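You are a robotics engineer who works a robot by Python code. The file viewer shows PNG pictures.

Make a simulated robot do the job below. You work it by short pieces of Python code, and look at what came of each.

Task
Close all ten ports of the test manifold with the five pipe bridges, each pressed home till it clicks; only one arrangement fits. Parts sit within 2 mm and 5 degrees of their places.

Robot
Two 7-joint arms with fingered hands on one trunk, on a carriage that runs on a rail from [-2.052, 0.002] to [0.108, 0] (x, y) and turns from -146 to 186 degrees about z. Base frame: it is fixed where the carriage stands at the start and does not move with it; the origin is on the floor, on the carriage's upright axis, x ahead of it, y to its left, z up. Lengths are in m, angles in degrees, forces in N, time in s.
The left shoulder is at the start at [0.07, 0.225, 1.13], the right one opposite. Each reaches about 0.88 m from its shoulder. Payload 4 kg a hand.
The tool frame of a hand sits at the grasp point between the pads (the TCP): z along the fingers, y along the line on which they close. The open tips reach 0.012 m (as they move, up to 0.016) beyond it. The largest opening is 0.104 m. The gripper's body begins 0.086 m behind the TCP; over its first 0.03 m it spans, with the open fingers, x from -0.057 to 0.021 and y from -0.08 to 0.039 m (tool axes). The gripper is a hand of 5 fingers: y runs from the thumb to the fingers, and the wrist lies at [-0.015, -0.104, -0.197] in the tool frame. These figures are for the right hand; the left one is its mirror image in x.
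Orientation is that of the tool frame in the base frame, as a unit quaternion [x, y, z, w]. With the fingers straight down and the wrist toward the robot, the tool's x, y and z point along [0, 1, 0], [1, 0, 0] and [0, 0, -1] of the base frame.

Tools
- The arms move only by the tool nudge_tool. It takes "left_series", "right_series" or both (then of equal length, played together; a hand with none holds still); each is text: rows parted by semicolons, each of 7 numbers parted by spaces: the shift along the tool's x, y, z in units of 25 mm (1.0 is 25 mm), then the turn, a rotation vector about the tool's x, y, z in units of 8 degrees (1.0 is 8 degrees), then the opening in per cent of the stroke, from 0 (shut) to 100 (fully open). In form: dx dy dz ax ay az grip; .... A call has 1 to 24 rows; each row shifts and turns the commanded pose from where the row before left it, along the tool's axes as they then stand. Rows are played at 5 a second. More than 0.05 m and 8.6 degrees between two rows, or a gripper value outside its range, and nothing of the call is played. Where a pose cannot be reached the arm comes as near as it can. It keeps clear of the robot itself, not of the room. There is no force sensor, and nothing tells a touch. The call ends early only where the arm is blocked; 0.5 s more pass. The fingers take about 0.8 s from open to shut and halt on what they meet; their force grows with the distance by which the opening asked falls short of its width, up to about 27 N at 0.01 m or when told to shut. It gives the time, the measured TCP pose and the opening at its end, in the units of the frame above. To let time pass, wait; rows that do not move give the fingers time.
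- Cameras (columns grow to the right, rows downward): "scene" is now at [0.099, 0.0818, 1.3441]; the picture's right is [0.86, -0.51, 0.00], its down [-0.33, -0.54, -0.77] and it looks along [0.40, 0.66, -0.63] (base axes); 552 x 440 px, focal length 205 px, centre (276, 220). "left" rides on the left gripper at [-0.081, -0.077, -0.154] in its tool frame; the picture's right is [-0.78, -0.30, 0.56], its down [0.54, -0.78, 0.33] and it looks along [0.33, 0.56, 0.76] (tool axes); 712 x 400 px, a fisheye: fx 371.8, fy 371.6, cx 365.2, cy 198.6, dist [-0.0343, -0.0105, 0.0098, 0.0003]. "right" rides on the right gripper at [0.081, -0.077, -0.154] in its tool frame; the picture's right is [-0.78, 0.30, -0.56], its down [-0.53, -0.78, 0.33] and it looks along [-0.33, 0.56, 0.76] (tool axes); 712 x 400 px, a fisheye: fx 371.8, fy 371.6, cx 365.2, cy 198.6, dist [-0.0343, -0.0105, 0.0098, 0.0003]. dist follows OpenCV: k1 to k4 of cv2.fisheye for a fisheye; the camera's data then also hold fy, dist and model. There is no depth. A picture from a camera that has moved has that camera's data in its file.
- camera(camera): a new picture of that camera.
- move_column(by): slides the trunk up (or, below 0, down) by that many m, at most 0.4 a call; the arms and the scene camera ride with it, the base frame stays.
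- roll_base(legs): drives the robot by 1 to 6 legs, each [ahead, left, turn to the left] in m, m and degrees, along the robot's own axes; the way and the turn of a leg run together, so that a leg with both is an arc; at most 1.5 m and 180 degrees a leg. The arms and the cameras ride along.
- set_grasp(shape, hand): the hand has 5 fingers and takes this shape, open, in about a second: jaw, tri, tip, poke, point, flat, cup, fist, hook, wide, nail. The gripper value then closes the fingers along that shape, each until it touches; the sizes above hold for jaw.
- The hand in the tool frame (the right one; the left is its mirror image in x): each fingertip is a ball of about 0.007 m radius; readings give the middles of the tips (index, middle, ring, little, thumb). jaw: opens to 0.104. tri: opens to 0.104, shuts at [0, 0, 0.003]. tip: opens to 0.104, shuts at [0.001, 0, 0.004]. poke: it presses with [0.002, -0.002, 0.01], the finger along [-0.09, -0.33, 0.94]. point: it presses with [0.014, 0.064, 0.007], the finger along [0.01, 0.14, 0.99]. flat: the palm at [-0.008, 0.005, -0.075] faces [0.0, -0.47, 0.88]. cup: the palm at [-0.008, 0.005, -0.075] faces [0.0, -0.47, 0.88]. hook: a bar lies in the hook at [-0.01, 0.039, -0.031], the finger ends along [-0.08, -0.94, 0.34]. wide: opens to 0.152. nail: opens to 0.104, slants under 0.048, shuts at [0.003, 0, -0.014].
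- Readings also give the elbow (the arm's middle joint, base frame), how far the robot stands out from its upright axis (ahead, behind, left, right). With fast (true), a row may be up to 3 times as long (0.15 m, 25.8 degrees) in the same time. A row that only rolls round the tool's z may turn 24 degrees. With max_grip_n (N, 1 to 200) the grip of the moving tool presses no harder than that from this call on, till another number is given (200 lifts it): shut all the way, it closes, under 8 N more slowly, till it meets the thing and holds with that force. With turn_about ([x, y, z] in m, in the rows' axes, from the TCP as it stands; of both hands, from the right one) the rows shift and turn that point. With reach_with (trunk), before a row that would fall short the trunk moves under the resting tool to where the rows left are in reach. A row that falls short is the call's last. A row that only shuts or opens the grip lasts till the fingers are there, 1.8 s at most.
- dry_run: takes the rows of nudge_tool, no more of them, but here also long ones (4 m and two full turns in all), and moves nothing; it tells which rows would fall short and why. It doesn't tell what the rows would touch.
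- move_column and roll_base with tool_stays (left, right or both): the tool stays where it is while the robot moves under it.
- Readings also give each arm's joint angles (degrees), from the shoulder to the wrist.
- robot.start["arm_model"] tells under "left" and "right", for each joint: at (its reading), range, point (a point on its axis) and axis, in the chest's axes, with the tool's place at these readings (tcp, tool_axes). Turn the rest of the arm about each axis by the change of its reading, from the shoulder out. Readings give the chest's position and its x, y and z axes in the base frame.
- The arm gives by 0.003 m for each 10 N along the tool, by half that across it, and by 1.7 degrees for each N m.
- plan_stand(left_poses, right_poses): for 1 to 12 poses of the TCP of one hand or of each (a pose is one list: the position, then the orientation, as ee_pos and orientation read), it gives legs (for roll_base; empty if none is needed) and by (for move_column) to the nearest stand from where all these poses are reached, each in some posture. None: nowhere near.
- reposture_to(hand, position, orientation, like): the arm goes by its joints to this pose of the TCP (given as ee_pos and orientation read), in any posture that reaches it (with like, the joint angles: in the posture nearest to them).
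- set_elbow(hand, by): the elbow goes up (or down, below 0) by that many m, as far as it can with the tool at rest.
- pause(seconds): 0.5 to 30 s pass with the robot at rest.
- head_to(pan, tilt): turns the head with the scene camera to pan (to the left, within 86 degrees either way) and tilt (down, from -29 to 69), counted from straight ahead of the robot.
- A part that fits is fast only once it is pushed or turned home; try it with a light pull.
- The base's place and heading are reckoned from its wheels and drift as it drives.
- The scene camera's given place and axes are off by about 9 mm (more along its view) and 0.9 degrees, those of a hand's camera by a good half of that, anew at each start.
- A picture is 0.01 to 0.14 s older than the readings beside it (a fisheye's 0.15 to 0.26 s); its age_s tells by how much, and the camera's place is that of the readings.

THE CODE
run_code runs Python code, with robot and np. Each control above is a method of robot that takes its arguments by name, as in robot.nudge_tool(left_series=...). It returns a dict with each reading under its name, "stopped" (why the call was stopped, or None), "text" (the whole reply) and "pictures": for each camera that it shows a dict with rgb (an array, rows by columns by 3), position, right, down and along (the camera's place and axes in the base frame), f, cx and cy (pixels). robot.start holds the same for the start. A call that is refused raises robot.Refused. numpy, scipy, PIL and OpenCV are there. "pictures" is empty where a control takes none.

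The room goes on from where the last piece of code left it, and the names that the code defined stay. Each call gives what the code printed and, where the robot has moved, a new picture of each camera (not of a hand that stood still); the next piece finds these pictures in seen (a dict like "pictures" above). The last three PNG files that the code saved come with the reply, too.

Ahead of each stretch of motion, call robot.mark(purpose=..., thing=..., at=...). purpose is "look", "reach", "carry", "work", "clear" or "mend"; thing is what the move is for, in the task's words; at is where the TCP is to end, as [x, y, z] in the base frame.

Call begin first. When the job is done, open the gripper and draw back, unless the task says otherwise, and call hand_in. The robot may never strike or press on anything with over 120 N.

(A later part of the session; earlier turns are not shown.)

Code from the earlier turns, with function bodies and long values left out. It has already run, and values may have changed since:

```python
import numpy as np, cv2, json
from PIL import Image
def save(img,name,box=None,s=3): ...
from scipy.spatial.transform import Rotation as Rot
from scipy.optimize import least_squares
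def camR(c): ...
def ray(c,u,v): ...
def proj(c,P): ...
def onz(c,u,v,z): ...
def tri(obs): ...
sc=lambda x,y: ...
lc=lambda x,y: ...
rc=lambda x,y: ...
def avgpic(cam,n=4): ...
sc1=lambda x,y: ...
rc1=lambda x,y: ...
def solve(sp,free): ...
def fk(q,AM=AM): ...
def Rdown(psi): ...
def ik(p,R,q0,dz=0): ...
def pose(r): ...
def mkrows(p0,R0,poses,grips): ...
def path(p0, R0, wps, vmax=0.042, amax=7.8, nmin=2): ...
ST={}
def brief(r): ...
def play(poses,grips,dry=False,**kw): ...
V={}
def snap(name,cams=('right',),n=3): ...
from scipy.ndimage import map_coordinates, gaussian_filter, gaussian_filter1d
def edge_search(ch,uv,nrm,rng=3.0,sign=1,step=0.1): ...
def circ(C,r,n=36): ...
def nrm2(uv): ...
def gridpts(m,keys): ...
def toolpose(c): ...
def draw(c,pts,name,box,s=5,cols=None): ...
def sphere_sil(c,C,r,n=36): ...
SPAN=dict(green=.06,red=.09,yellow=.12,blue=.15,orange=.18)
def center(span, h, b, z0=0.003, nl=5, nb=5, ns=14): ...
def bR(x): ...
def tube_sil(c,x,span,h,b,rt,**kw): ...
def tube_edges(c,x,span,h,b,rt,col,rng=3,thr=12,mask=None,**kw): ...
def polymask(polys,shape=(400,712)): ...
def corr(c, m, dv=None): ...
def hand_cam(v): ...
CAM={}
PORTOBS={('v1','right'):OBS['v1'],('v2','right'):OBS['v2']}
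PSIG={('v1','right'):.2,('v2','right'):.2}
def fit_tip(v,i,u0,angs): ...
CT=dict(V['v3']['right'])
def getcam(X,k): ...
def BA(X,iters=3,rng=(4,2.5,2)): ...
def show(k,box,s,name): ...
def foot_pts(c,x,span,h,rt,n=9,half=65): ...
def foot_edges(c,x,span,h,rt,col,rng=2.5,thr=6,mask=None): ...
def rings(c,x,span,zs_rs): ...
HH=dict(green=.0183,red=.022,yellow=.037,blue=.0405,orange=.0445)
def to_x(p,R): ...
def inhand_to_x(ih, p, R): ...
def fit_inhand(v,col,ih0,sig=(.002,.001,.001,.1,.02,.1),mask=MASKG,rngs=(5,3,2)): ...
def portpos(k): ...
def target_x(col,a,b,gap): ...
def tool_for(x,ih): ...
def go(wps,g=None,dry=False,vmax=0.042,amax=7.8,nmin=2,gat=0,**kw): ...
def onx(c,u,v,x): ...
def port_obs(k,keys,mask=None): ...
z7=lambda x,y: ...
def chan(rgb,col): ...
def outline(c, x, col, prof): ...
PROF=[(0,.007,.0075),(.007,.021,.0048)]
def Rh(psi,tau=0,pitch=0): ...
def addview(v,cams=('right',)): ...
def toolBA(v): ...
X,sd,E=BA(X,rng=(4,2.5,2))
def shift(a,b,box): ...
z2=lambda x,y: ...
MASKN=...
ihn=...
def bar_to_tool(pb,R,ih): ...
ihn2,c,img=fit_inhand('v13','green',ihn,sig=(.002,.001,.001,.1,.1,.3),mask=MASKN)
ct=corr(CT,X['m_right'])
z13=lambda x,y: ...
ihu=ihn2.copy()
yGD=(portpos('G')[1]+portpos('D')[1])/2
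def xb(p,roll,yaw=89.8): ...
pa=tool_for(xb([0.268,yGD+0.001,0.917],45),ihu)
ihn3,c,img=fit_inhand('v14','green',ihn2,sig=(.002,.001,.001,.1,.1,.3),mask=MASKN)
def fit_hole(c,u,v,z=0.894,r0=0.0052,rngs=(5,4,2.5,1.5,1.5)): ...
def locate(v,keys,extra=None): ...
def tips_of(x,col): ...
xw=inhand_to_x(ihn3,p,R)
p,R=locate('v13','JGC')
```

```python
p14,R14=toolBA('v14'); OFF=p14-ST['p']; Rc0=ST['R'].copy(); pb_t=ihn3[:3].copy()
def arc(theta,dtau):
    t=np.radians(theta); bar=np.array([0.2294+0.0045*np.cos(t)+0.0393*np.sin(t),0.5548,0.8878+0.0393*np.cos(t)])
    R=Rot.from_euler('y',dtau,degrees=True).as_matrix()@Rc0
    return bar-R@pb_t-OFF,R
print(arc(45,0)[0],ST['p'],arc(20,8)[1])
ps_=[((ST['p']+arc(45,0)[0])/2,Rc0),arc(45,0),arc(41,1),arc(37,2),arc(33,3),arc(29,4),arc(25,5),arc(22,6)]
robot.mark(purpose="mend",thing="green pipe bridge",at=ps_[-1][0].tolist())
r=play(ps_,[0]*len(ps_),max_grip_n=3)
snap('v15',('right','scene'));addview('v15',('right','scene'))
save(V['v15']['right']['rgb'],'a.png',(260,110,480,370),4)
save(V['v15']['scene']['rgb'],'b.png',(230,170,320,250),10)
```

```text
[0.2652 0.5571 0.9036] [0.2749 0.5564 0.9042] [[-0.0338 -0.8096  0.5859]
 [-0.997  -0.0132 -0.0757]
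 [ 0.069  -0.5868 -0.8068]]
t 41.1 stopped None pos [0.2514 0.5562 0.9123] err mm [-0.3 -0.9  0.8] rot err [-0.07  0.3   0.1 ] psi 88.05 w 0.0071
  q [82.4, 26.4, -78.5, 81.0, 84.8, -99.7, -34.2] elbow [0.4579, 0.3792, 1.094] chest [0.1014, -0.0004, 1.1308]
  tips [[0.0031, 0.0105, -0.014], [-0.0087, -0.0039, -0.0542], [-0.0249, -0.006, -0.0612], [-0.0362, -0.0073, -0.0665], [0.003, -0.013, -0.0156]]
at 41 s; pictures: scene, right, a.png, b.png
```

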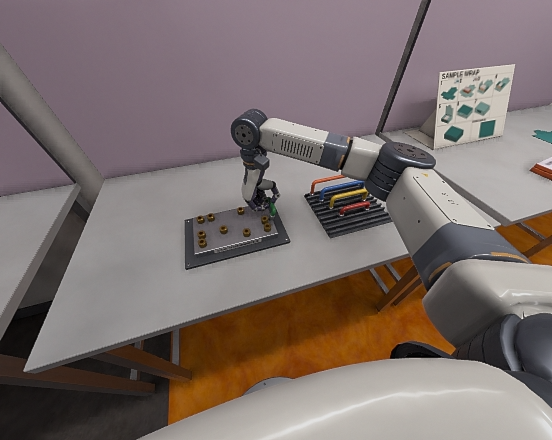

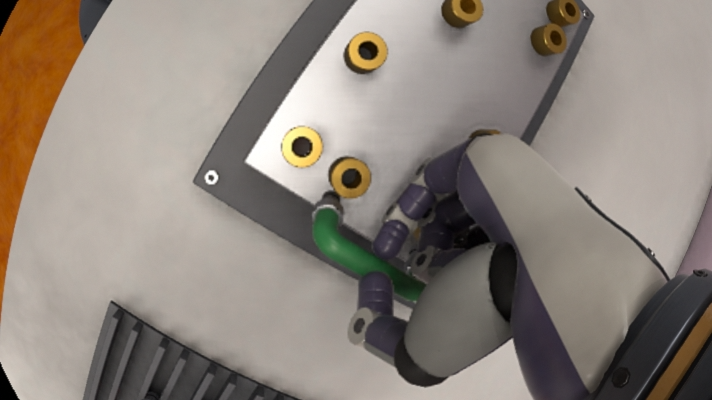

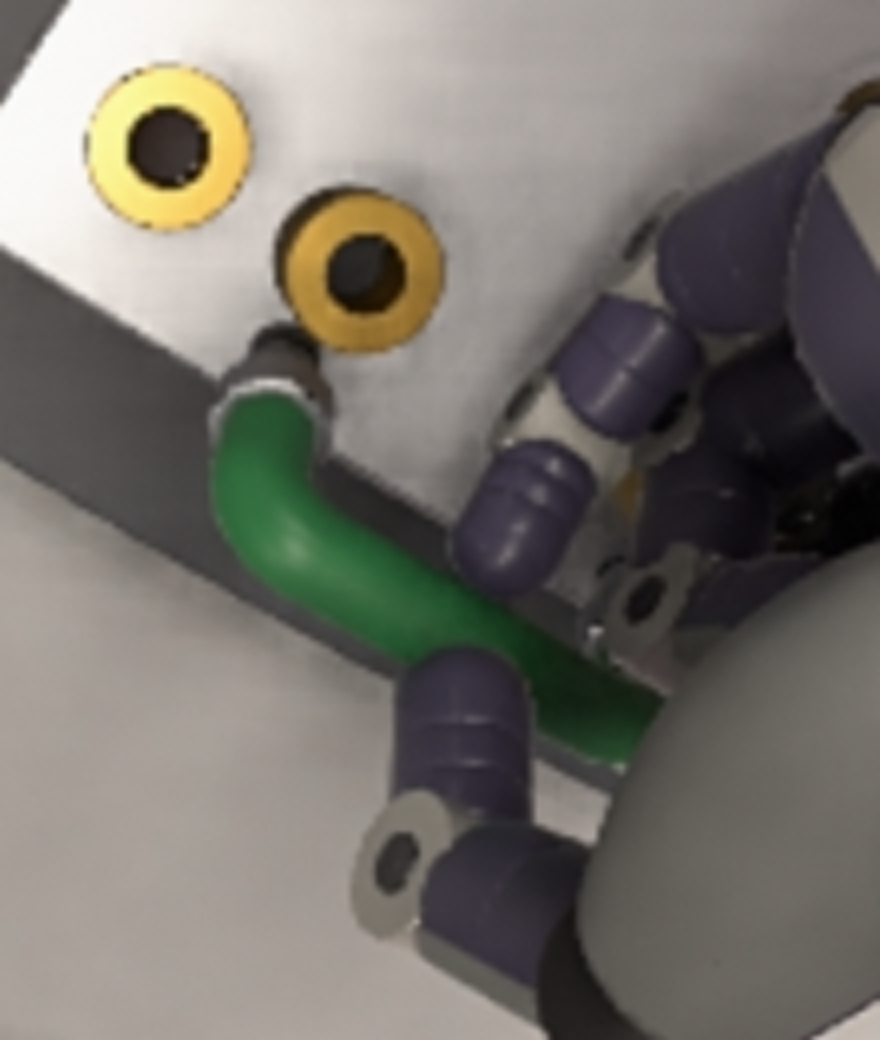

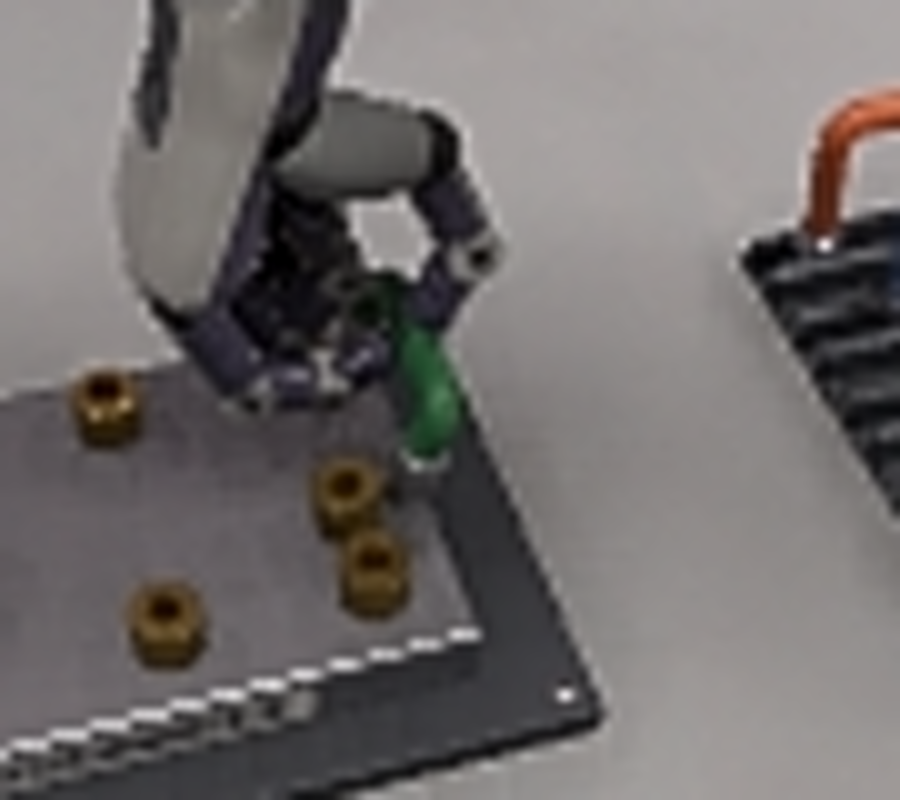

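```python
i0=ihn3.copy(); i0[5]=np.radians(61); i0[2]+=0.002
ihn4,c,img=fit_inhand('v15','green',i0,sig=(.002,.002,.002,.1,.1,.3),mask=MASKN,rngs=(7,5,3,2))
_=draw(c,img+[outline(c,inhand_to_x(ihn4,np.zeros(3),np.eye(3)),'green',PROF)],'a.png',(280,140,450,330),6,cols=[(255,0,255),(255,255,0),(0,255,255)])
p,R=locate('v15','JGIFAB'); xw=inhand_to_x(ihn4,p,R); print(p-ST['p'],xw[:3],np.degrees(xw[3:]));print(tips_of(xw,'green'))
```

```text
inhand mm [  3.64  -4.09 -11.88] deg [-1.88 -6.57 60.39] sd [0.32 0.41 0.82] [0.59 1.09 0.67] n 60 9 cost 14.9
J [ 1.34 -0.27] 5.27 0.16 | G [ 1.74 -0.16] 5.28 0.17 | I [ 1.84 -0.86] 5.22 0.15 | B [ 2.73 -0.69] 5.26 0.15 | 
ports ['J', 'G', 'I', 'B'] dv [ 0.5 -0.4 -1.4 -1.6 -3.8 -0.2] res px [ 0.04 -0.04 -0.02  0.09  0.03 -0.08 -0.11  0.04]
[ 0.0005 -0.002  -0.001 ] [0.248  0.5524 0.9226] [90.6002 -2.3738 22.3713]
[[0.2334 0.5237 0.885 ]
 [0.2327 0.5837 0.8875]]
at 41 s; pictures: a.png
```

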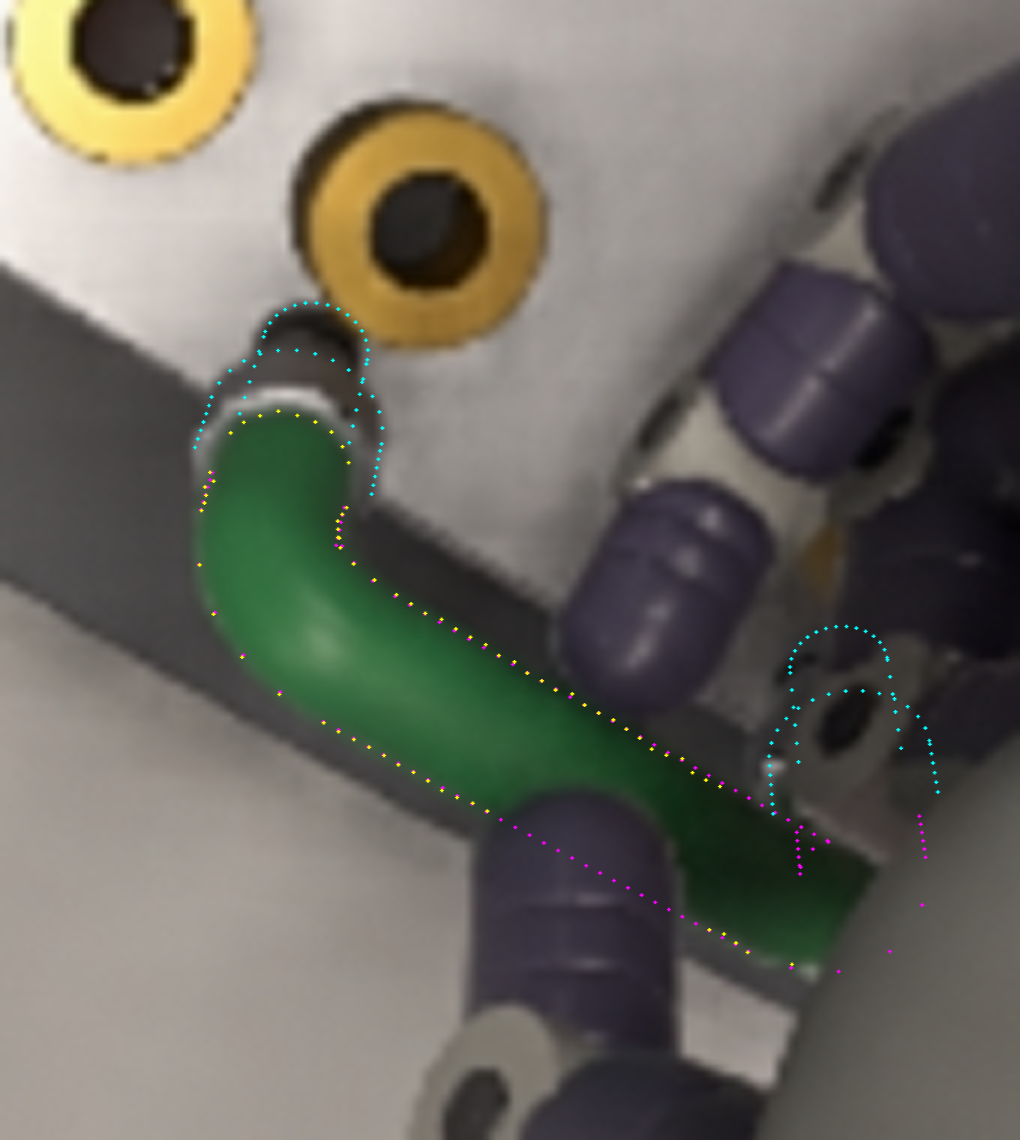

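```python
def target_x(col,a,b,gap):
    A,B=portpos(a),portpos(b);d=B-A
    return np.r_[(A+B)/2+[0,0,HH[col]+0.021+gap],np.arctan2(d[1],d[0]),0,0]
for phi in (60,52,45):
    i1=ihn4.copy(); i1[5]=np.radians(phi)
    pt,Rt=tool_for(target_x('green','E','A',0.012),i1)
    p,R=ST['p'],ST['R']
    wps=[(p+[0.008,0,.004],R),(p+[0.006,0,.035],R),(pt+[0.02,0,0.006],Rt),(pt,Rt),(pt-[0,0,0.026],Rt)]
    go(wps,dry=True,vmax=0.03,amax=6)
    print(phi,ik(pt,Rt,np.array(ST['r']['right_joint angles'])))
```

```text
13 rows
right hand would fall short: row 11, 12, 13 (row 11: the arm would meet the robot's body; short by 0.013 m and 0.0 degrees; no clear posture reaches the last pose from here; it does with the tool turned by [6.0, 11.0, 8.0] degrees about the base axes; with reach_with the robot looks for a place from which the rows are in reach)
right fingertips at the last pose, as now bent (base frame): [[0.029, 0.554, 0.91], [0.003, 0.571, 0.941], [-0.001, 0.588, 0.944], [-0.004, 0.599, 0.947], [0.04, 0.555, 0.93]]
60 (array([  89.5858,  -23.    ,  -90.032 ,   27.9315,   80.1011, -110.3773,  -36.8529]), np.float64(5.13948575826107), array([0.1726, 0.3765, 1.1277]))
13 rows
every row is in reach
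right fingertips at the last pose, as now bent (base frame): [[0.028, 0.554, 0.911], [0.006, 0.571, 0.945], [0.003, 0.588, 0.949], [0.0, 0.6, 0.953], [0.041, 0.555, 0.929]]
52 (array([  93.6362,  -18.2467,  -98.0935,   34.5029,   95.7246, -103.225 ,  -34.4327]), np.float64(0.004809508099280659), array([0.1986, 0.3876, 1.1472]))
13 rows
every row is in reach
right fingertips at the last pose, as now bent (base frame): [[0.027, 0.554, 0.912], [0.01, 0.571, 0.949], [0.007, 0.588, 0.954], [0.004, 0.6, 0.957], [0.043, 0.555, 0.929]]
45 (array([ 94.5896, -12.378 , -96.7513,  42.8919,  99.568 , -98.0332, -31.8651]), np.float64(0.0027635756257775356), array([0.2316, 0.3984, 1.1538]))
at 41 s; pictures: scene
```

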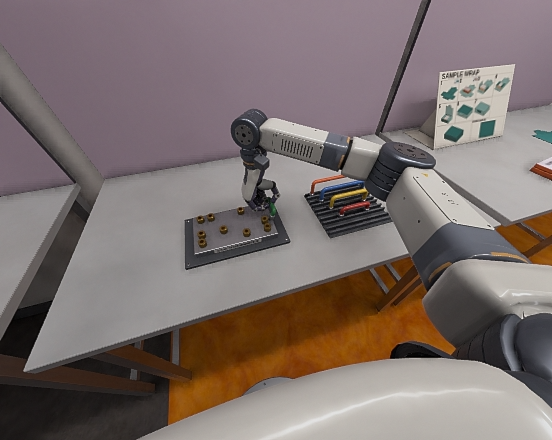

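```python
def arc2(theta,dtau,up):
    p,R=arc(theta,dtau); return p+[0,0,up],R
ps_=[arc2(19,7,.0005),arc2(15.5,8,.001),arc2(12,9,.0015),arc2(9,10,.0015)]
robot.mark(purpose="mend",thing="green pipe bridge",at=ps_[-1][0].tolist())
r=play(ps_,[0]*len(ps_))
snap('v16',('right','scene'));addview('v16',('right','scene'))
i0=ihn4.copy(); i0[5]=np.radians(43)
ihn5,c,img=fit_inhand('v16','green',i0,sig=(.002,.002,.002,.1,.1,.3),mask=MASKN,rngs=(7,5,3,2))
_=draw(c,img+[outline(c,inhand_to_x(ihn5,np.zeros(3),np.eye(3)),'green',PROF)],'a.png',(280,160,450,330),6,cols=[(255,0,255),(255,255,0),(0,255,255)])
p,R=locate('v16','JGIFABEH'); xw=inhand_to_x(ihn5,p,R); print(p-ST['p'],xw[:3],np.degrees(xw[3:]));print(tips_of(xw,'green'))
```

```text
t 42.3 stopped None pos [0.2422 0.5576 0.9145] err mm [-0.3  0.5 -0.5] rot err [0.11 0.25 0.17] psi 88.39 w 0.0071
  q [81.8, 26.9, -76.5, 81.3, 86.2, -98.1, -34.6] elbow [0.462, 0.379, 1.0908] chest [0.1014, -0.0003, 1.1308]
  tips [[0.0031, 0.0105, -0.014], [-0.0087, -0.0039, -0.0542], [-0.0249, -0.006, -0.0612], [-0.0362, -0.0073, -0.0665], [0.003, -0.013, -0.0156]]
inhand mm [  2.98  -3.98 -10.11] deg [ 0.42 -2.16 43.29] sd [0.32 0.41 0.84] [0.69 1.31 0.52] n 58 9 cost 16.8
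J [2.67 1.09] 5.12 0.16 | G [2.61 1.03] 5.22 0.16 | I [2.63 0.83] 5.23 0.15 | F [2.84 0.43] 5.25 0.15 | A [2.92 0.26] 5.22 0.14 | B [2.88 0.33] 5.25 0.13 | 
ports ['J', 'G', 'I', 'F', 'A', 'B'] dv [ 0.2 -1.4 -0.7 -2.7 -4.9 -1. ] res px [-0.1  -0.01  0.1   0.08  0.05 -0.15 -0.01 -0.04 -0.11  0.03 -0.03  0.11]
[ 0.0001 -0.0016 -0.0019] [0.2402 0.5533 0.9239] [89.8991  2.4541  9.3138]
[[0.2337 0.5216 0.8865]
 [0.2338 0.5816 0.8839]]
at 42 s; pictures: scene, right, a.png
```

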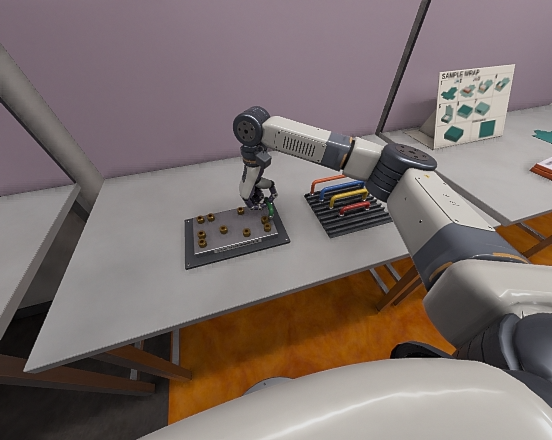

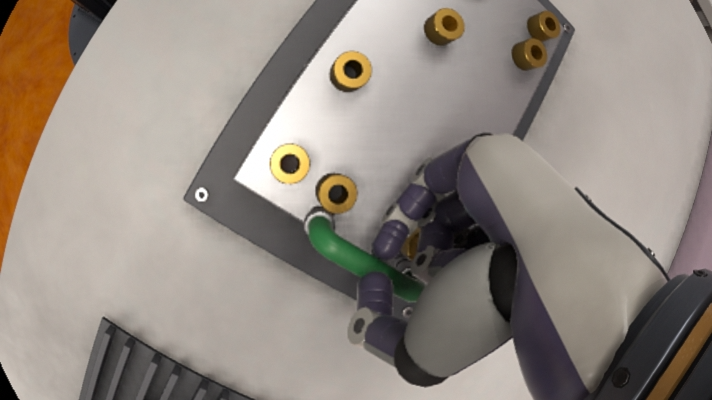

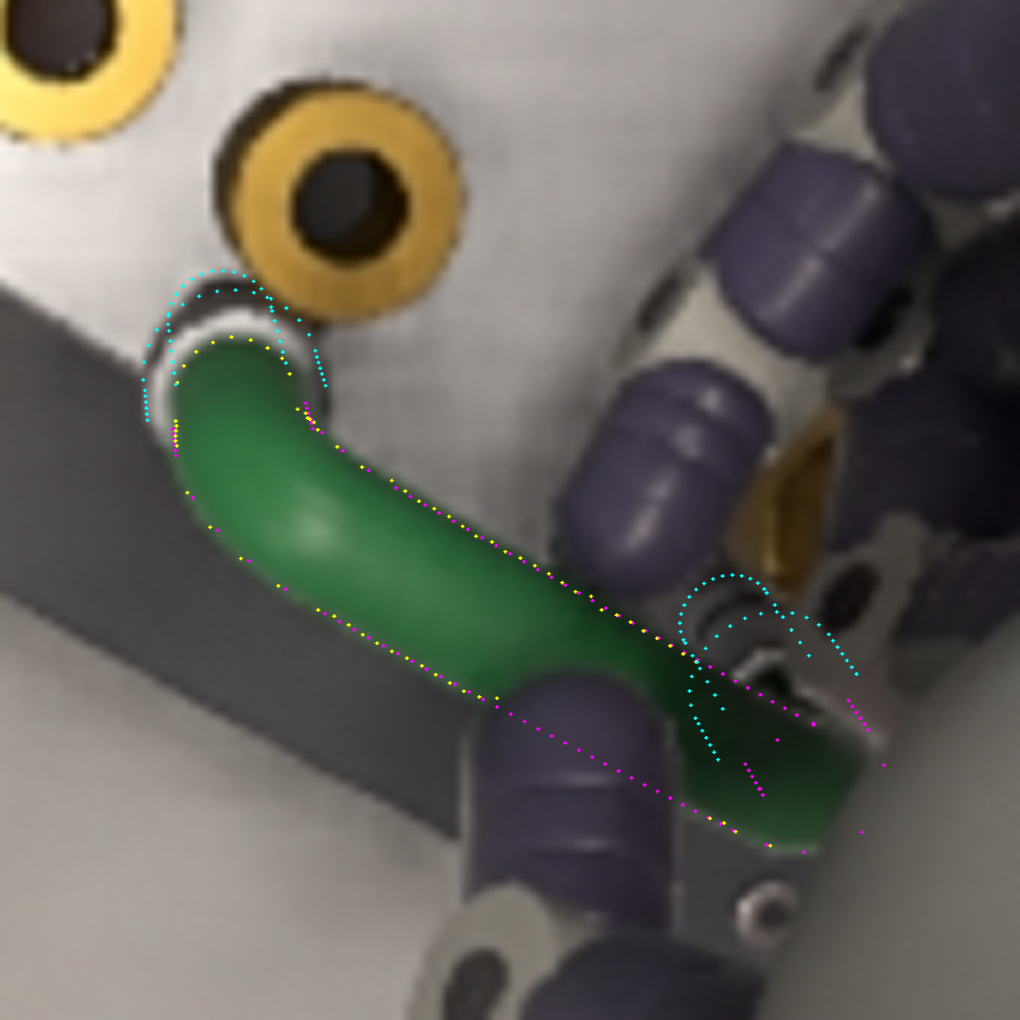

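```python
ihu=ihn5.copy(); ihu[3]=np.radians(-1.0); ihu[4]=np.radians(-5.0); ihu[2]=-0.011; ihu[1]=-0.0044
pt,Rt=tool_for(target_x('green','E','A',0.010),ihu); pt=pt+[0,0.001,0.001]
p,R=ST['p'],ST['R']
robot.mark(purpose="carry",thing="green pipe bridge",at=pt.tolist())
r=go([(p+[0.005,0,.004],R),(p+[0.004,0,.028],R),(pt+[0.03,0,0.005],Rt),(pt,Rt)],vmax=0.022,amax=5)
snap('v17',('right','scene','left'),n=4);addview('v17',('right','scene','left'))
ihn6,c,img=fit_inhand('v17','green',ihu,sig=(.002,.002,.002,.1,.1,.3),mask=MASKN,rngs=(5,3,2))
p,R=locate('v17','JGIFABEH'); xw=inhand_to_x(ihn6,p,R); print(p-ST['p'],xw[:3],np.degrees(xw[3:]));print(tips_of(xw,'green'),portpos('E'),portpos('A'))
save(V['v17']['right']['rgb'],'a.png',(280,160,450,330),6)
save(V['v17']['left']['rgb'],'b.png',(622,0,712,90),10)
save(V['v17']['scene']['rgb'],'c.png',(165,180,235,255),12)
```

```text
t 45.8 stopped None pos [0.0426 0.5561 0.9342] err mm [-0.6 -1.8 -0.4] rot err [0.13 0.32 0.09] psi 87.21 w 0.0067
  q [91.6, -10.1, -88.7, 47.4, 91.2, -99.1, -29.7] elbow [0.2449, 0.4007, 1.1363] chest [0.1009, -0.0, 1.1284]
  tips [[0.0046, 0.009, -0.0131], [-0.0087, -0.0039, -0.0542], [-0.0249, -0.006, -0.0612], [-0.0362, -0.0073, -0.0665], [0.0017, -0.0132, -0.0148]]
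inhand mm [  0.88  -4.61 -11.  ] deg [ 7.99 -2.07 32.53] sd [0.51 0.41 0.88] [0.79 1.89 1.05] n 60 3 cost 16.4
J [0.93 0.01] 5.09 0.15 | I [1.05 0.15] 5.16 0.16 | F [0.95 0.13] 5.27 0.15 | A [3.87 2.56] 5.3 0.63 | E [1.09 0.08] 5.23 0.38 | H [0.99 0.08] 5.12 0.3 | 
ports ['J', 'I', 'F', 'E', 'H'] dv [ 0.3 -0.5 -0.  -0.5 -1.2 -0.9] res px [-0.01  0.06 -0.07 -0.05  0.07 -0.06 -0.05  0.01  0.03  0.04]
[ 0.0002 -0.0021 -0.0002] [0.0393 0.556  0.9456] [94.5001  8.1681 -9.6355]
[[0.0486 0.5214 0.9115]
 [0.044  0.5806 0.903 ]] [0.0387 0.525  0.8956] [0.0389 0.585  0.8956]
at 46 s; pictures: scene, right, a.png, b.png, c.png
```

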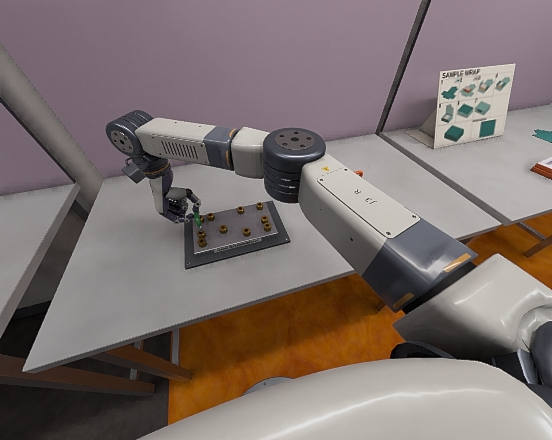

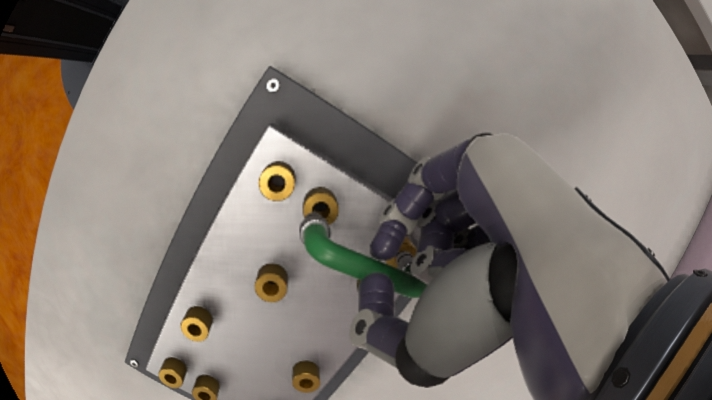

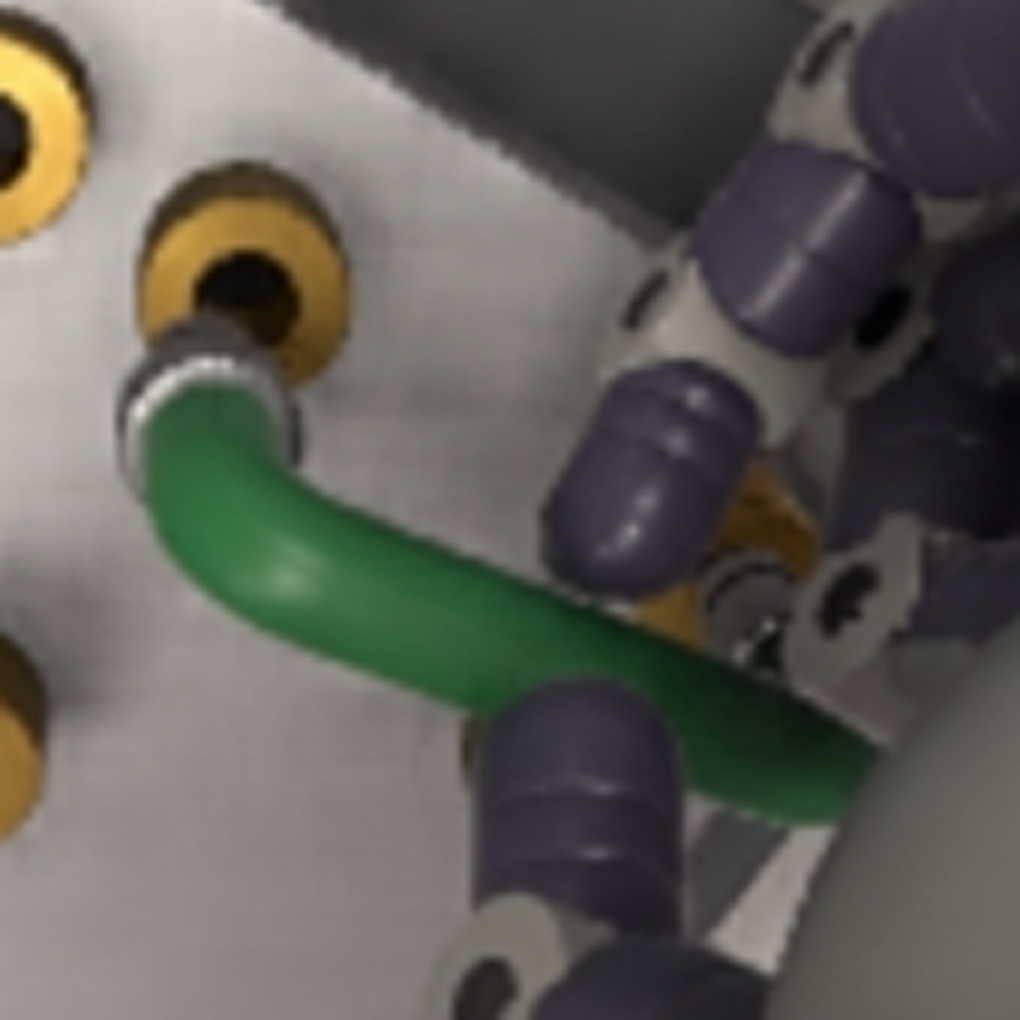

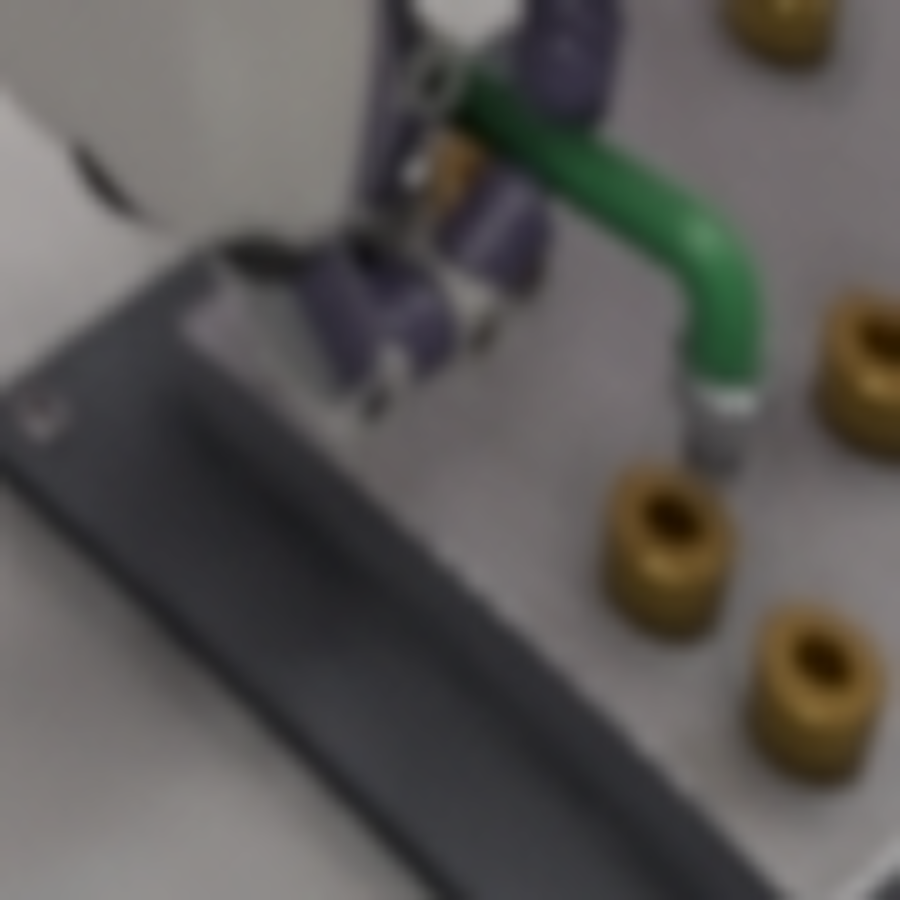

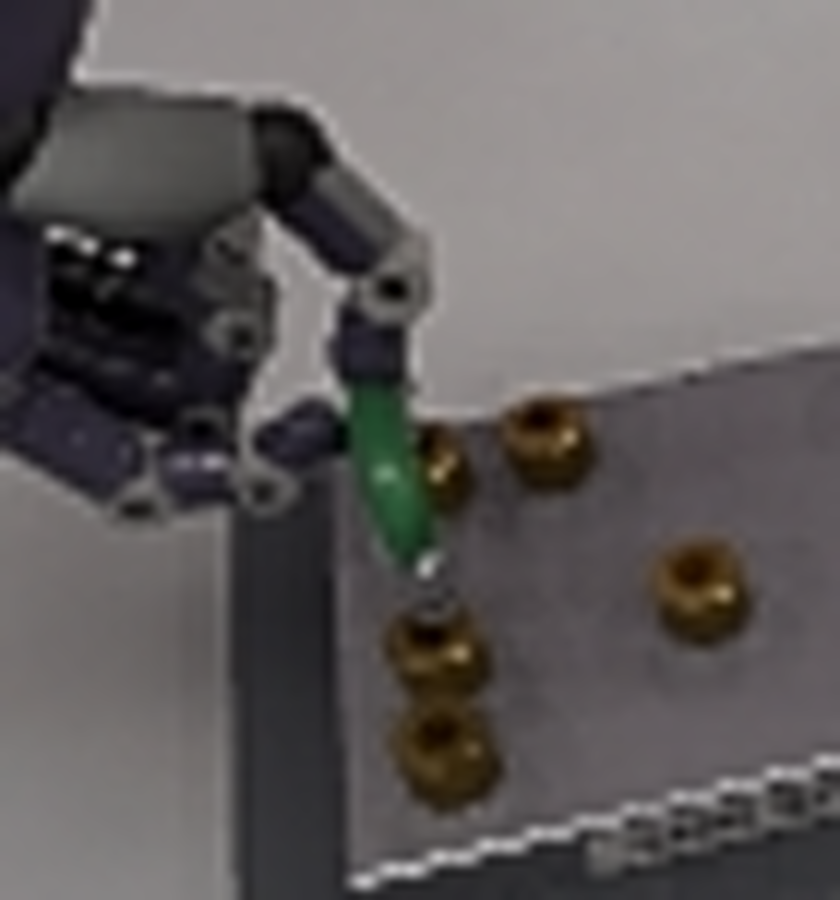

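```python
def ring_pts(c,x,col,depth,r,n=9,half=55):
    return foot_pts(c,x,SPAN[col],HH[col]+depth,r,n=n,half=half)
def line_search(ch,uv,nrm,rng,step=0.1):
    t=np.arange(-rng-3,rng+3+1e-6,step);prof=map_coordinates(ch,[uv[:,1:2]+nrm[:,1:2]*t,uv[:,0:1]+nrm[:,0:1]*t],order=3,mode='nearest')
    g=gaussian_filter1d(prof,0.7/step,axis=1,order=2)/step**2; g[:,np.abs(t)>rng]=-1e9;i=g.argmax(1)
    return t[i],g[np.arange(len(i)),i],np.abs(t[i])<rng-.15
def oring_edges(c,x,col,depth,r,rng=2.5,thr=3,mask=None):
    P,P2=ring_pts(c,x,col,depth,r);uv=proj(c,P);tt=proj(c,P2)-uv;tt/=np.linalg.norm(tt,axis=1)[:,None];n=np.c_[tt[:,1],-tt[:,0]]
    t,g,ok=line_search(c['rgb'].astype(float).mean(2),uv,n,rng);ok&=g>thr;tg=uv+n*t[:,None]
    if mask is not None: ok&=map_coordinates(mask.astype(float),tg.T[::-1],order=0,mode='nearest')<.5
    return tg,n,ok
for v,ih_ in [('v12',ihn),('v13',ihn2),('v14',ihn3)]:
    c=corr(dict(CT,rgb=V[v]['right']['rgb']),X['m_right']);x=inhand_to_x(ih_,np.zeros(3),np.eye(3))
    tg,n,ok=oring_edges(c,x,'green',.0148,.0049,rng=4,mask=MASKN)
    s=least_squares(lambda y:np.sum((proj(c,ring_pts(c,x,'green',y[0],.0049)[0])-tg)*n,1)[ok],[.0148],x_scale=1e-3);print(v,s.x,s.fun.round(2))
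ORD,ORR=0.015,0.0049
def view_fix(k,ob,sig=.3):
    ks=list(ob); uv=np.array([ob[n] for n in ks])
    f=lambda d:np.r_[(proj(corr(CAM[k],X['m_'+k[1]],d),gridpts(X['man'],ks))-uv).ravel()/sig,d/np.r_[[.001]*3,[.003]*3]]
    s=least_squares(f,np.zeros(6),x_scale=1e-3); X['dv',k]=s.x; print(k,'dv',(s.x*1000).round(1),'res',(s.fun[:-6]*sig).round(2))
zl=lambda x,y:np.array([622+(x+.5)/10-.5,(y+.5)/10-.5])
view_fix(('v17','left'),dict(E=zl(672,519),H=zl(820,659)))
def scene_ports(k,keys):
    c=getcam(X,k);ch=c['rgb'][...,0].astype(float);out={}
    for n in keys:
        u,v=proj(c,portpos(n))[0];g=np.mgrid[-1.6:1.61:.05,-1.6:1.61:.05];a=np.linspace(0,2*np.pi,12,endpoint=False)
        ring=proj(c,circ(portpos(n),.008,12))-[u,v];inner=proj(c,circ(portpos(n),.0025,6))-[u,v]
        s=sum(map_coordinates(ch,[v+g[0]+dv,u+g[1]+du],order=1) for du,dv in ring)/12-sum(map_coordinates(ch,[v+g[0]+dv,u+g[1]+du],order=1) for du,dv in inner)/6
        i=np.unravel_index(s.argmax(),s.shape);out[n]=np.array([u+g[1][i],v+g[0][i]])
    return out
view_fix(('v17','scene'),scene_ports(('v17','scene'),'BCDFGHIJ'))
def fit_world(col,x0,views,prior=None,rngs=(4,3,2),manual=()):
    x=np.array(x0,float);sp,h=SPAN[col],HH[col];rt=X['shape'][1]
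    for rg in rngs:
        Es=[]
        for k,o in views.items():
            c=getcam(X,k);r_=min(rg,o.get('rng',9));m=o.get('mask')
            e=[tube_edges(c,x,sp,h,*X['shape'],col,rng=r_,thr=o.get('thr',5),mask=m,ns=o.get('ns',30)),foot_edges(c,x,sp,h,rt,col,rng=r_,thr=o.get('thr',5),mask=m),oring_edges(c,x,col,ORD,ORR,rng=r_,mask=o.get('omask',m))]
            for j,nm in ((1,'foot'),(2,'oring')):
                use=np.repeat([s_ in o.get(nm,()) for s_ in (0,1)],9); e[j]=(e[j][0],e[j][1],e[j][2]&use)
            Es.append((k,c,e,o.get('sig',.5)))
        def f(y):
            out=[]
            for k,c,e,sg in Es:
                ps3=[tube_sil(c,y,sp,h,*X['shape'],ns=views[k].get('ns',30))[0],proj(c,foot_pts(c,y,sp,h,rt)[0]),proj(c,ring_pts(c,y,col,ORD,ORR)[0])]
                for uv,(tg,n,ok),w in zip(ps3,e,(1,1,1.5)):
                    d=np.sum((uv-tg)*n,1)[ok]/sg*w;out.append(np.sign(d)*np.sqrt(2*np.log1p(d*d)))
            for k,P,uv,sg in manual: out.append((proj(getcam(X,k),y[:3]+bR(y)@P)[0]-uv)/sg)
            if prior is not None: out.append((y-prior[0])/prior[1])
            return np.concatenate(out)
        s=least_squares(f,x,x_scale=1e-3);x=s.x
    C=np.linalg.inv(s.jac.T@s.jac);sd=np.sqrt(np.diag(C))
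    Jt=np.array([(tips_of(x+np.eye(6)[i]*1e-6,col)-tips_of(x,col)).ravel()/1e-6 for i in range(6)]).T
    print('x',x[:3],np.degrees(x[3:]).round(2),'sd',(sd[:3]*1000).round(2),np.degrees(sd[3:]).round(2),'cost',round(s.cost,1),[(k[1],[int(q[2].sum()) for q in e]) for k,c,e,sg in Es])
    print('tips',tips_of(x,col).round(4).tolist(),'sd',(np.sqrt(np.diag(Jt@C@Jt.T))*1000).round(2))
    return x,Es
def show_fit(col,x,Es,boxes,name='a.png',H=900,extra=None):
    ims=[]
    for k,c,e,sg in Es:
        if k[1] not in boxes: continue
        bx=boxes[k[1]];s=max(1,H//(bx[3]-bx[1]))
        pts=[tube_sil(c,x,SPAN[col],HH[col],*X['shape'],ns=30)[0],np.concatenate([q[0][q[2]] for q in e]),np.r_[outline(c,x,col,PROF),proj(c,ring_pts(c,x,col,ORD,ORR)[0])]]
        if extra is not None: pts.append(proj(c,extra))
        a=draw(c,pts,None,bx,s,cols=[(255,0,255),(255,255,0),(0,255,255),(255,0,0)]);ims.append(np.pad(a,((0,H-a.shape[0]),(0,4),(0,0))))
    Image.fromarray(np.hstack(ims)).save(name)
ML=polymask([[(600,0),(668,0),(666,12),(676,19),(678,35),(600,60)],[(672,0),(686,0),(684,13),(676,13)]])
MS=polymask([[(150,150),(215,150),(205,212),(193,212),(193,226),(150,226)]],(440,552))
MO=polymask([[(360,283),(368,270),(384,270),(395,282),(396,318),(410,312),(426,282),(411,272),(411,250),(420,215),(500,200),(712,235),(712,400),(340,400),(340,335)]])
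i0=ihn6.copy();i0[5]=np.radians(42);i0[4]=np.radians(-4);x0=inhand_to_x(i0,*toolBA('v17'))
VW={('v17','right'):dict(mask=MO,foot=(0,),oring=(1,)),('v17','left'):dict(mask=ML,foot=(0,),rng=3,thr=3,sig=.4),('v17','scene'):dict(mask=MS,rng=1.5,sig=.4,ns=12)}
x17,Es=fit_world('green',x0,VW,prior=(x0,np.r_[[.003]*3,[.2]*3]),rngs=(6,4,3,2))
show_fit('green',x17,Es,dict(right=(290,180,440,310),left=(650,0,712,65)),H=780)
show_fit('green',x17,Es,dict(scene=(180,195,220,245)),'b.png',H=800)
```

```text
v12 [0.0162] [ 0.37  0.44  0.36  0.06 -0.06 -0.13 -0.23 -0.14 -0.72]
v13 [0.0156] [-0.09 -0.25 -0.14 -0.09 -0.   -0.49  0.16  0.35  0.72]
v14 [0.0161] [ 0.32  0.43  0.07 -0.01  0.07 -0.21 -0.32 -0.36  0.13]
('v17', 'left') dv [-0.2  0.4  0.1  1.7  0.7  1.7] res [-0.11 -0.07  0.04  0.05]
('v17', 'scene') dv [ 0.2  0.1 -0.2 -1.7 -0.6  0.1] res [ 0.01  0.34 -0.01  0.26 -0.05  0.27  0.06 -0.3  -0.01 -0.16 -0.12 -0.11  0.12 -0.03  0.03 -0.21]
x [0.0403 0.554  0.9436] [96.44  3.23  1.1 ] sd [0.07 0.08 0.17] [0.1  0.15 0.18] cost 59.0 [('right', [61, 9, 9]), ('left', [46, 9, 0]), ('scene', [20, 0, 0])]
tips [[0.0432, 0.522, 0.9061], [0.0364, 0.5815, 0.9027]] sd [0.13 0.09 0.2  0.12 0.09 0.16]
at 46 s; pictures: a.png, b.png
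```

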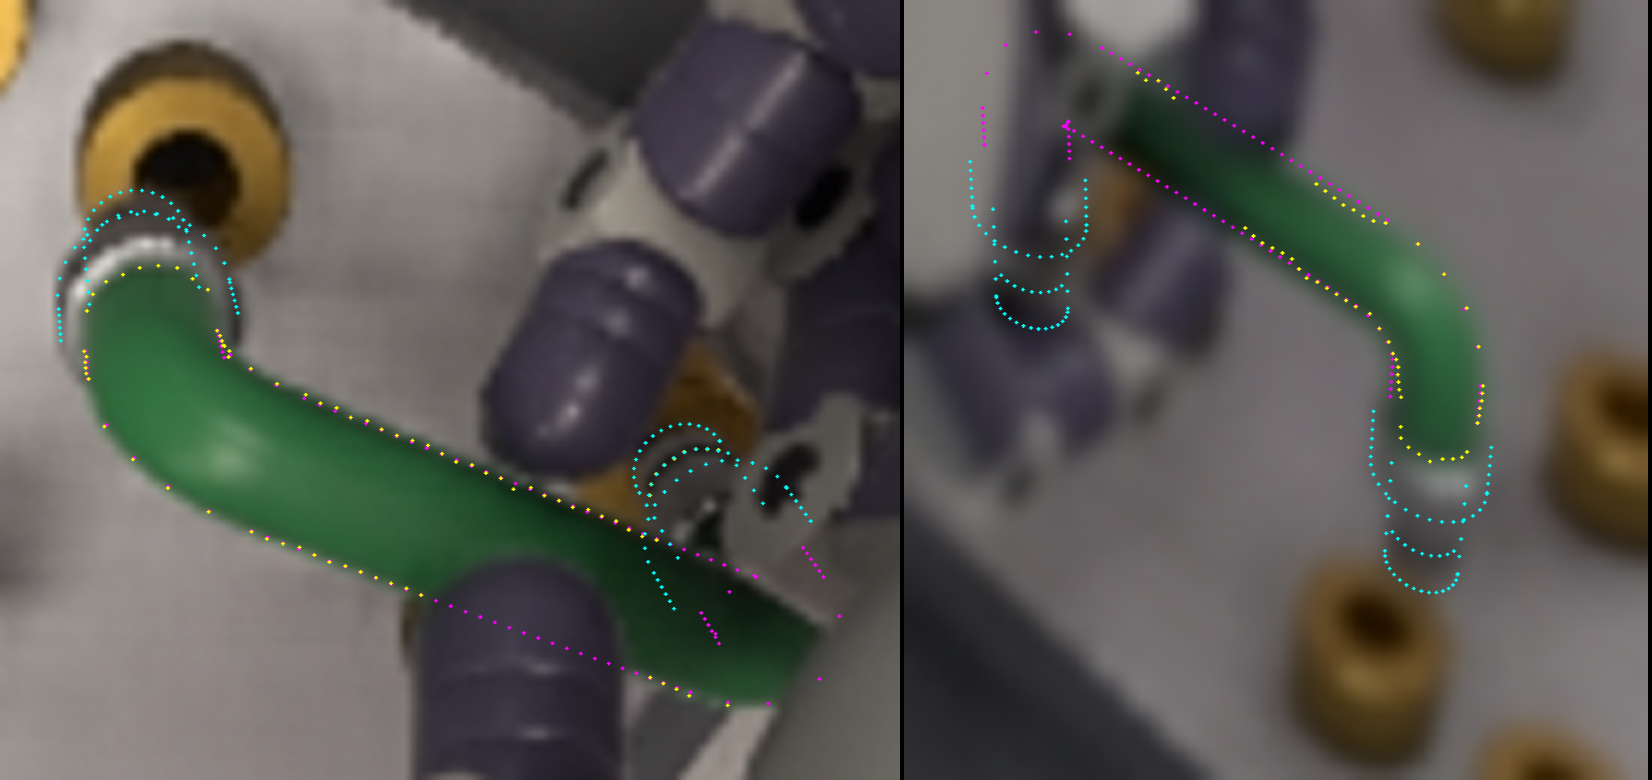

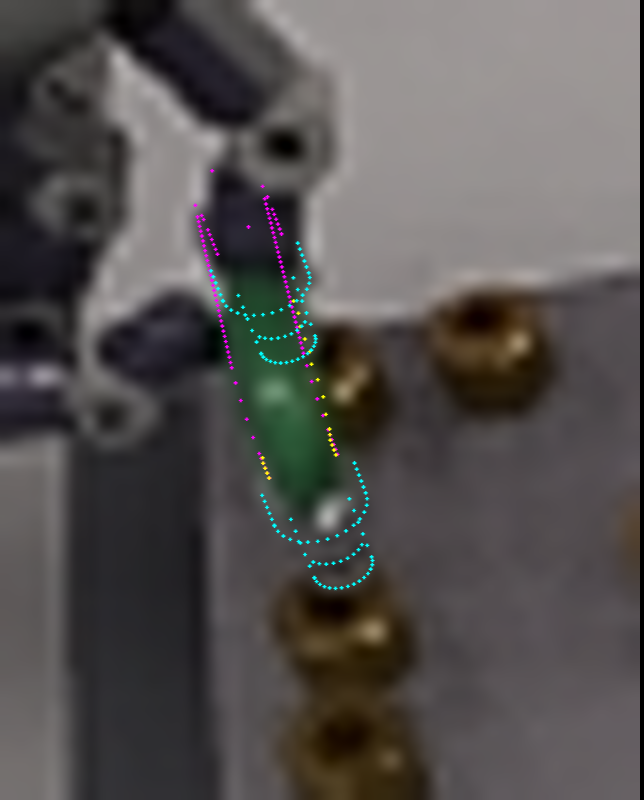

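```python
ORD=0.016
x17,Es=fit_world('green',x17,VW,prior=(x17,np.r_[[.003]*3,[.2]*3]),rngs=(3,2))
def moved(xc,xt,frac=1.0):
    # commanded tool pose that takes the bridge from pose xc to pose xt
    Q=bR(xt)@bR(xc).T; return xt[:3]+Q@(ST['p']-xc[:3]),Q@ST['R']
xt=target_x('green','E','A',0.004); pt,Rt=moved(x17,xt); print(pt-ST['p'])
robot.mark(purpose="carry",thing="green pipe bridge",at=pt.tolist())
r=go([(pt,Rt)],vmax=0.004,amax=2.5)
def snap_all(v,keys,left=None,skeys='BCDFGHIJ'):
    cams=('right','scene')+(('left',) if left else ())
    snap(v,cams,n=4);addview(v,cams); locate(v,keys)
    view_fix((v,'scene'),scene_ports((v,'scene'),skeys))
    if left: CAM[v,'left']=dict(CAM[left,'left'],rgb=V[v]['left']['rgb']); X['dv',(v,'left')]=X['dv',(left,'left')].copy()
snap_all('v18','JGIFBHCD',left='v17')
print('left shift',shift(V['v17']['left']['rgb'],V['v18']['left']['rgb'],(670,58,710,125)))
def vw(v,W): return {(v,k[1]):o for k,o in W.items()}
x18,Es=fit_world('green',xt,vw('v18',VW),prior=(xt,np.r_[[.003]*3,[.2]*3]),rngs=(5,3,2))
show_fit('green',x18,Es,dict(right=(290,180,440,310),left=(650,0,712,65)),H=780)
print(portpos('E'),portpos('A'))
```

```text
x [0.0402 0.5539 0.9439] [96.48  2.65  0.69] sd [0.07 0.08 0.17] [0.1  0.15 0.17] cost 58.0 [('right', [60, 9, 9]), ('left', [46, 9, 0]), ('scene', [21, 0, 0])]
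tips [[0.0433, 0.5223, 0.906], [0.0366, 0.5818, 0.9033]] sd [0.13 0.09 0.21 0.12 0.09 0.16]
[-0.0009  0.0012 -0.0048]
t 46.9 stopped None pos [0.0412 0.5578 0.9294] err mm [-1.1 -1.3 -0.4] rot err [ 0.06 -0.01  0.32] psi 80.73 w 0.0067
  q [91.3, -9.8, -89.3, 48.3, 89.5, -97.9, -22.6] elbow [0.2459, 0.3995, 1.137] chest [0.1008, -0.0, 1.1284]
  tips [[0.0043, 0.0082, -0.0144], [-0.0087, -0.0039, -0.0542], [-0.0249, -0.006, -0.0612], [-0.0362, -0.0073, -0.0665], [0.0035, -0.0133, -0.0147]]
I [-1.91 -3.72] 5.1 0.15 | F [-0.9  -3.11] 5.22 0.14 | B [1.87 0.67] 3.53 0.88 | H [ 1.02 -3.77] 5.13 0.2 | C [-2.53 -1.04] 5.26 0.15 | 
ports ['I', 'F', 'H', 'C'] dv [ 1.1  0.6  0.4 -5.1  1.2 14.3] res px [-0.08  0.18 -0.03  0.09 -0.13  0.03  0.28 -0.34]
('v18', 'scene') dv [ 0.1  0.1 -0.2 -1.6 -0.4 -0.4] res [ 0.03  0.39 -0.04  0.1   0.17  0.3  -0.01 -0.25 -0.08 -0.14 -0.07 -0.15  0.01  0.01  0.02 -0.19]
left shift (array([-0.11,  0.15], dtype=float32), 0.996)
x [0.0393 0.5558 0.9386] [90.52  0.08  0.15] sd [0.09 0.08 0.21] [0.1  0.16 0.18] cost 76.1 [('right', [61, 9, 8]), ('left', [48, 9, 0]), ('scene', [19, 0, 0])]
tips [[0.0395, 0.5257, 0.8994], [0.0389, 0.5857, 0.8993]] sd [0.14 0.1  0.25 0.14 0.1  0.19]
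[0.0387 0.525  0.8956] [0.0389 0.585  0.8956]
at 47 s; pictures: scene, right, a.png
```

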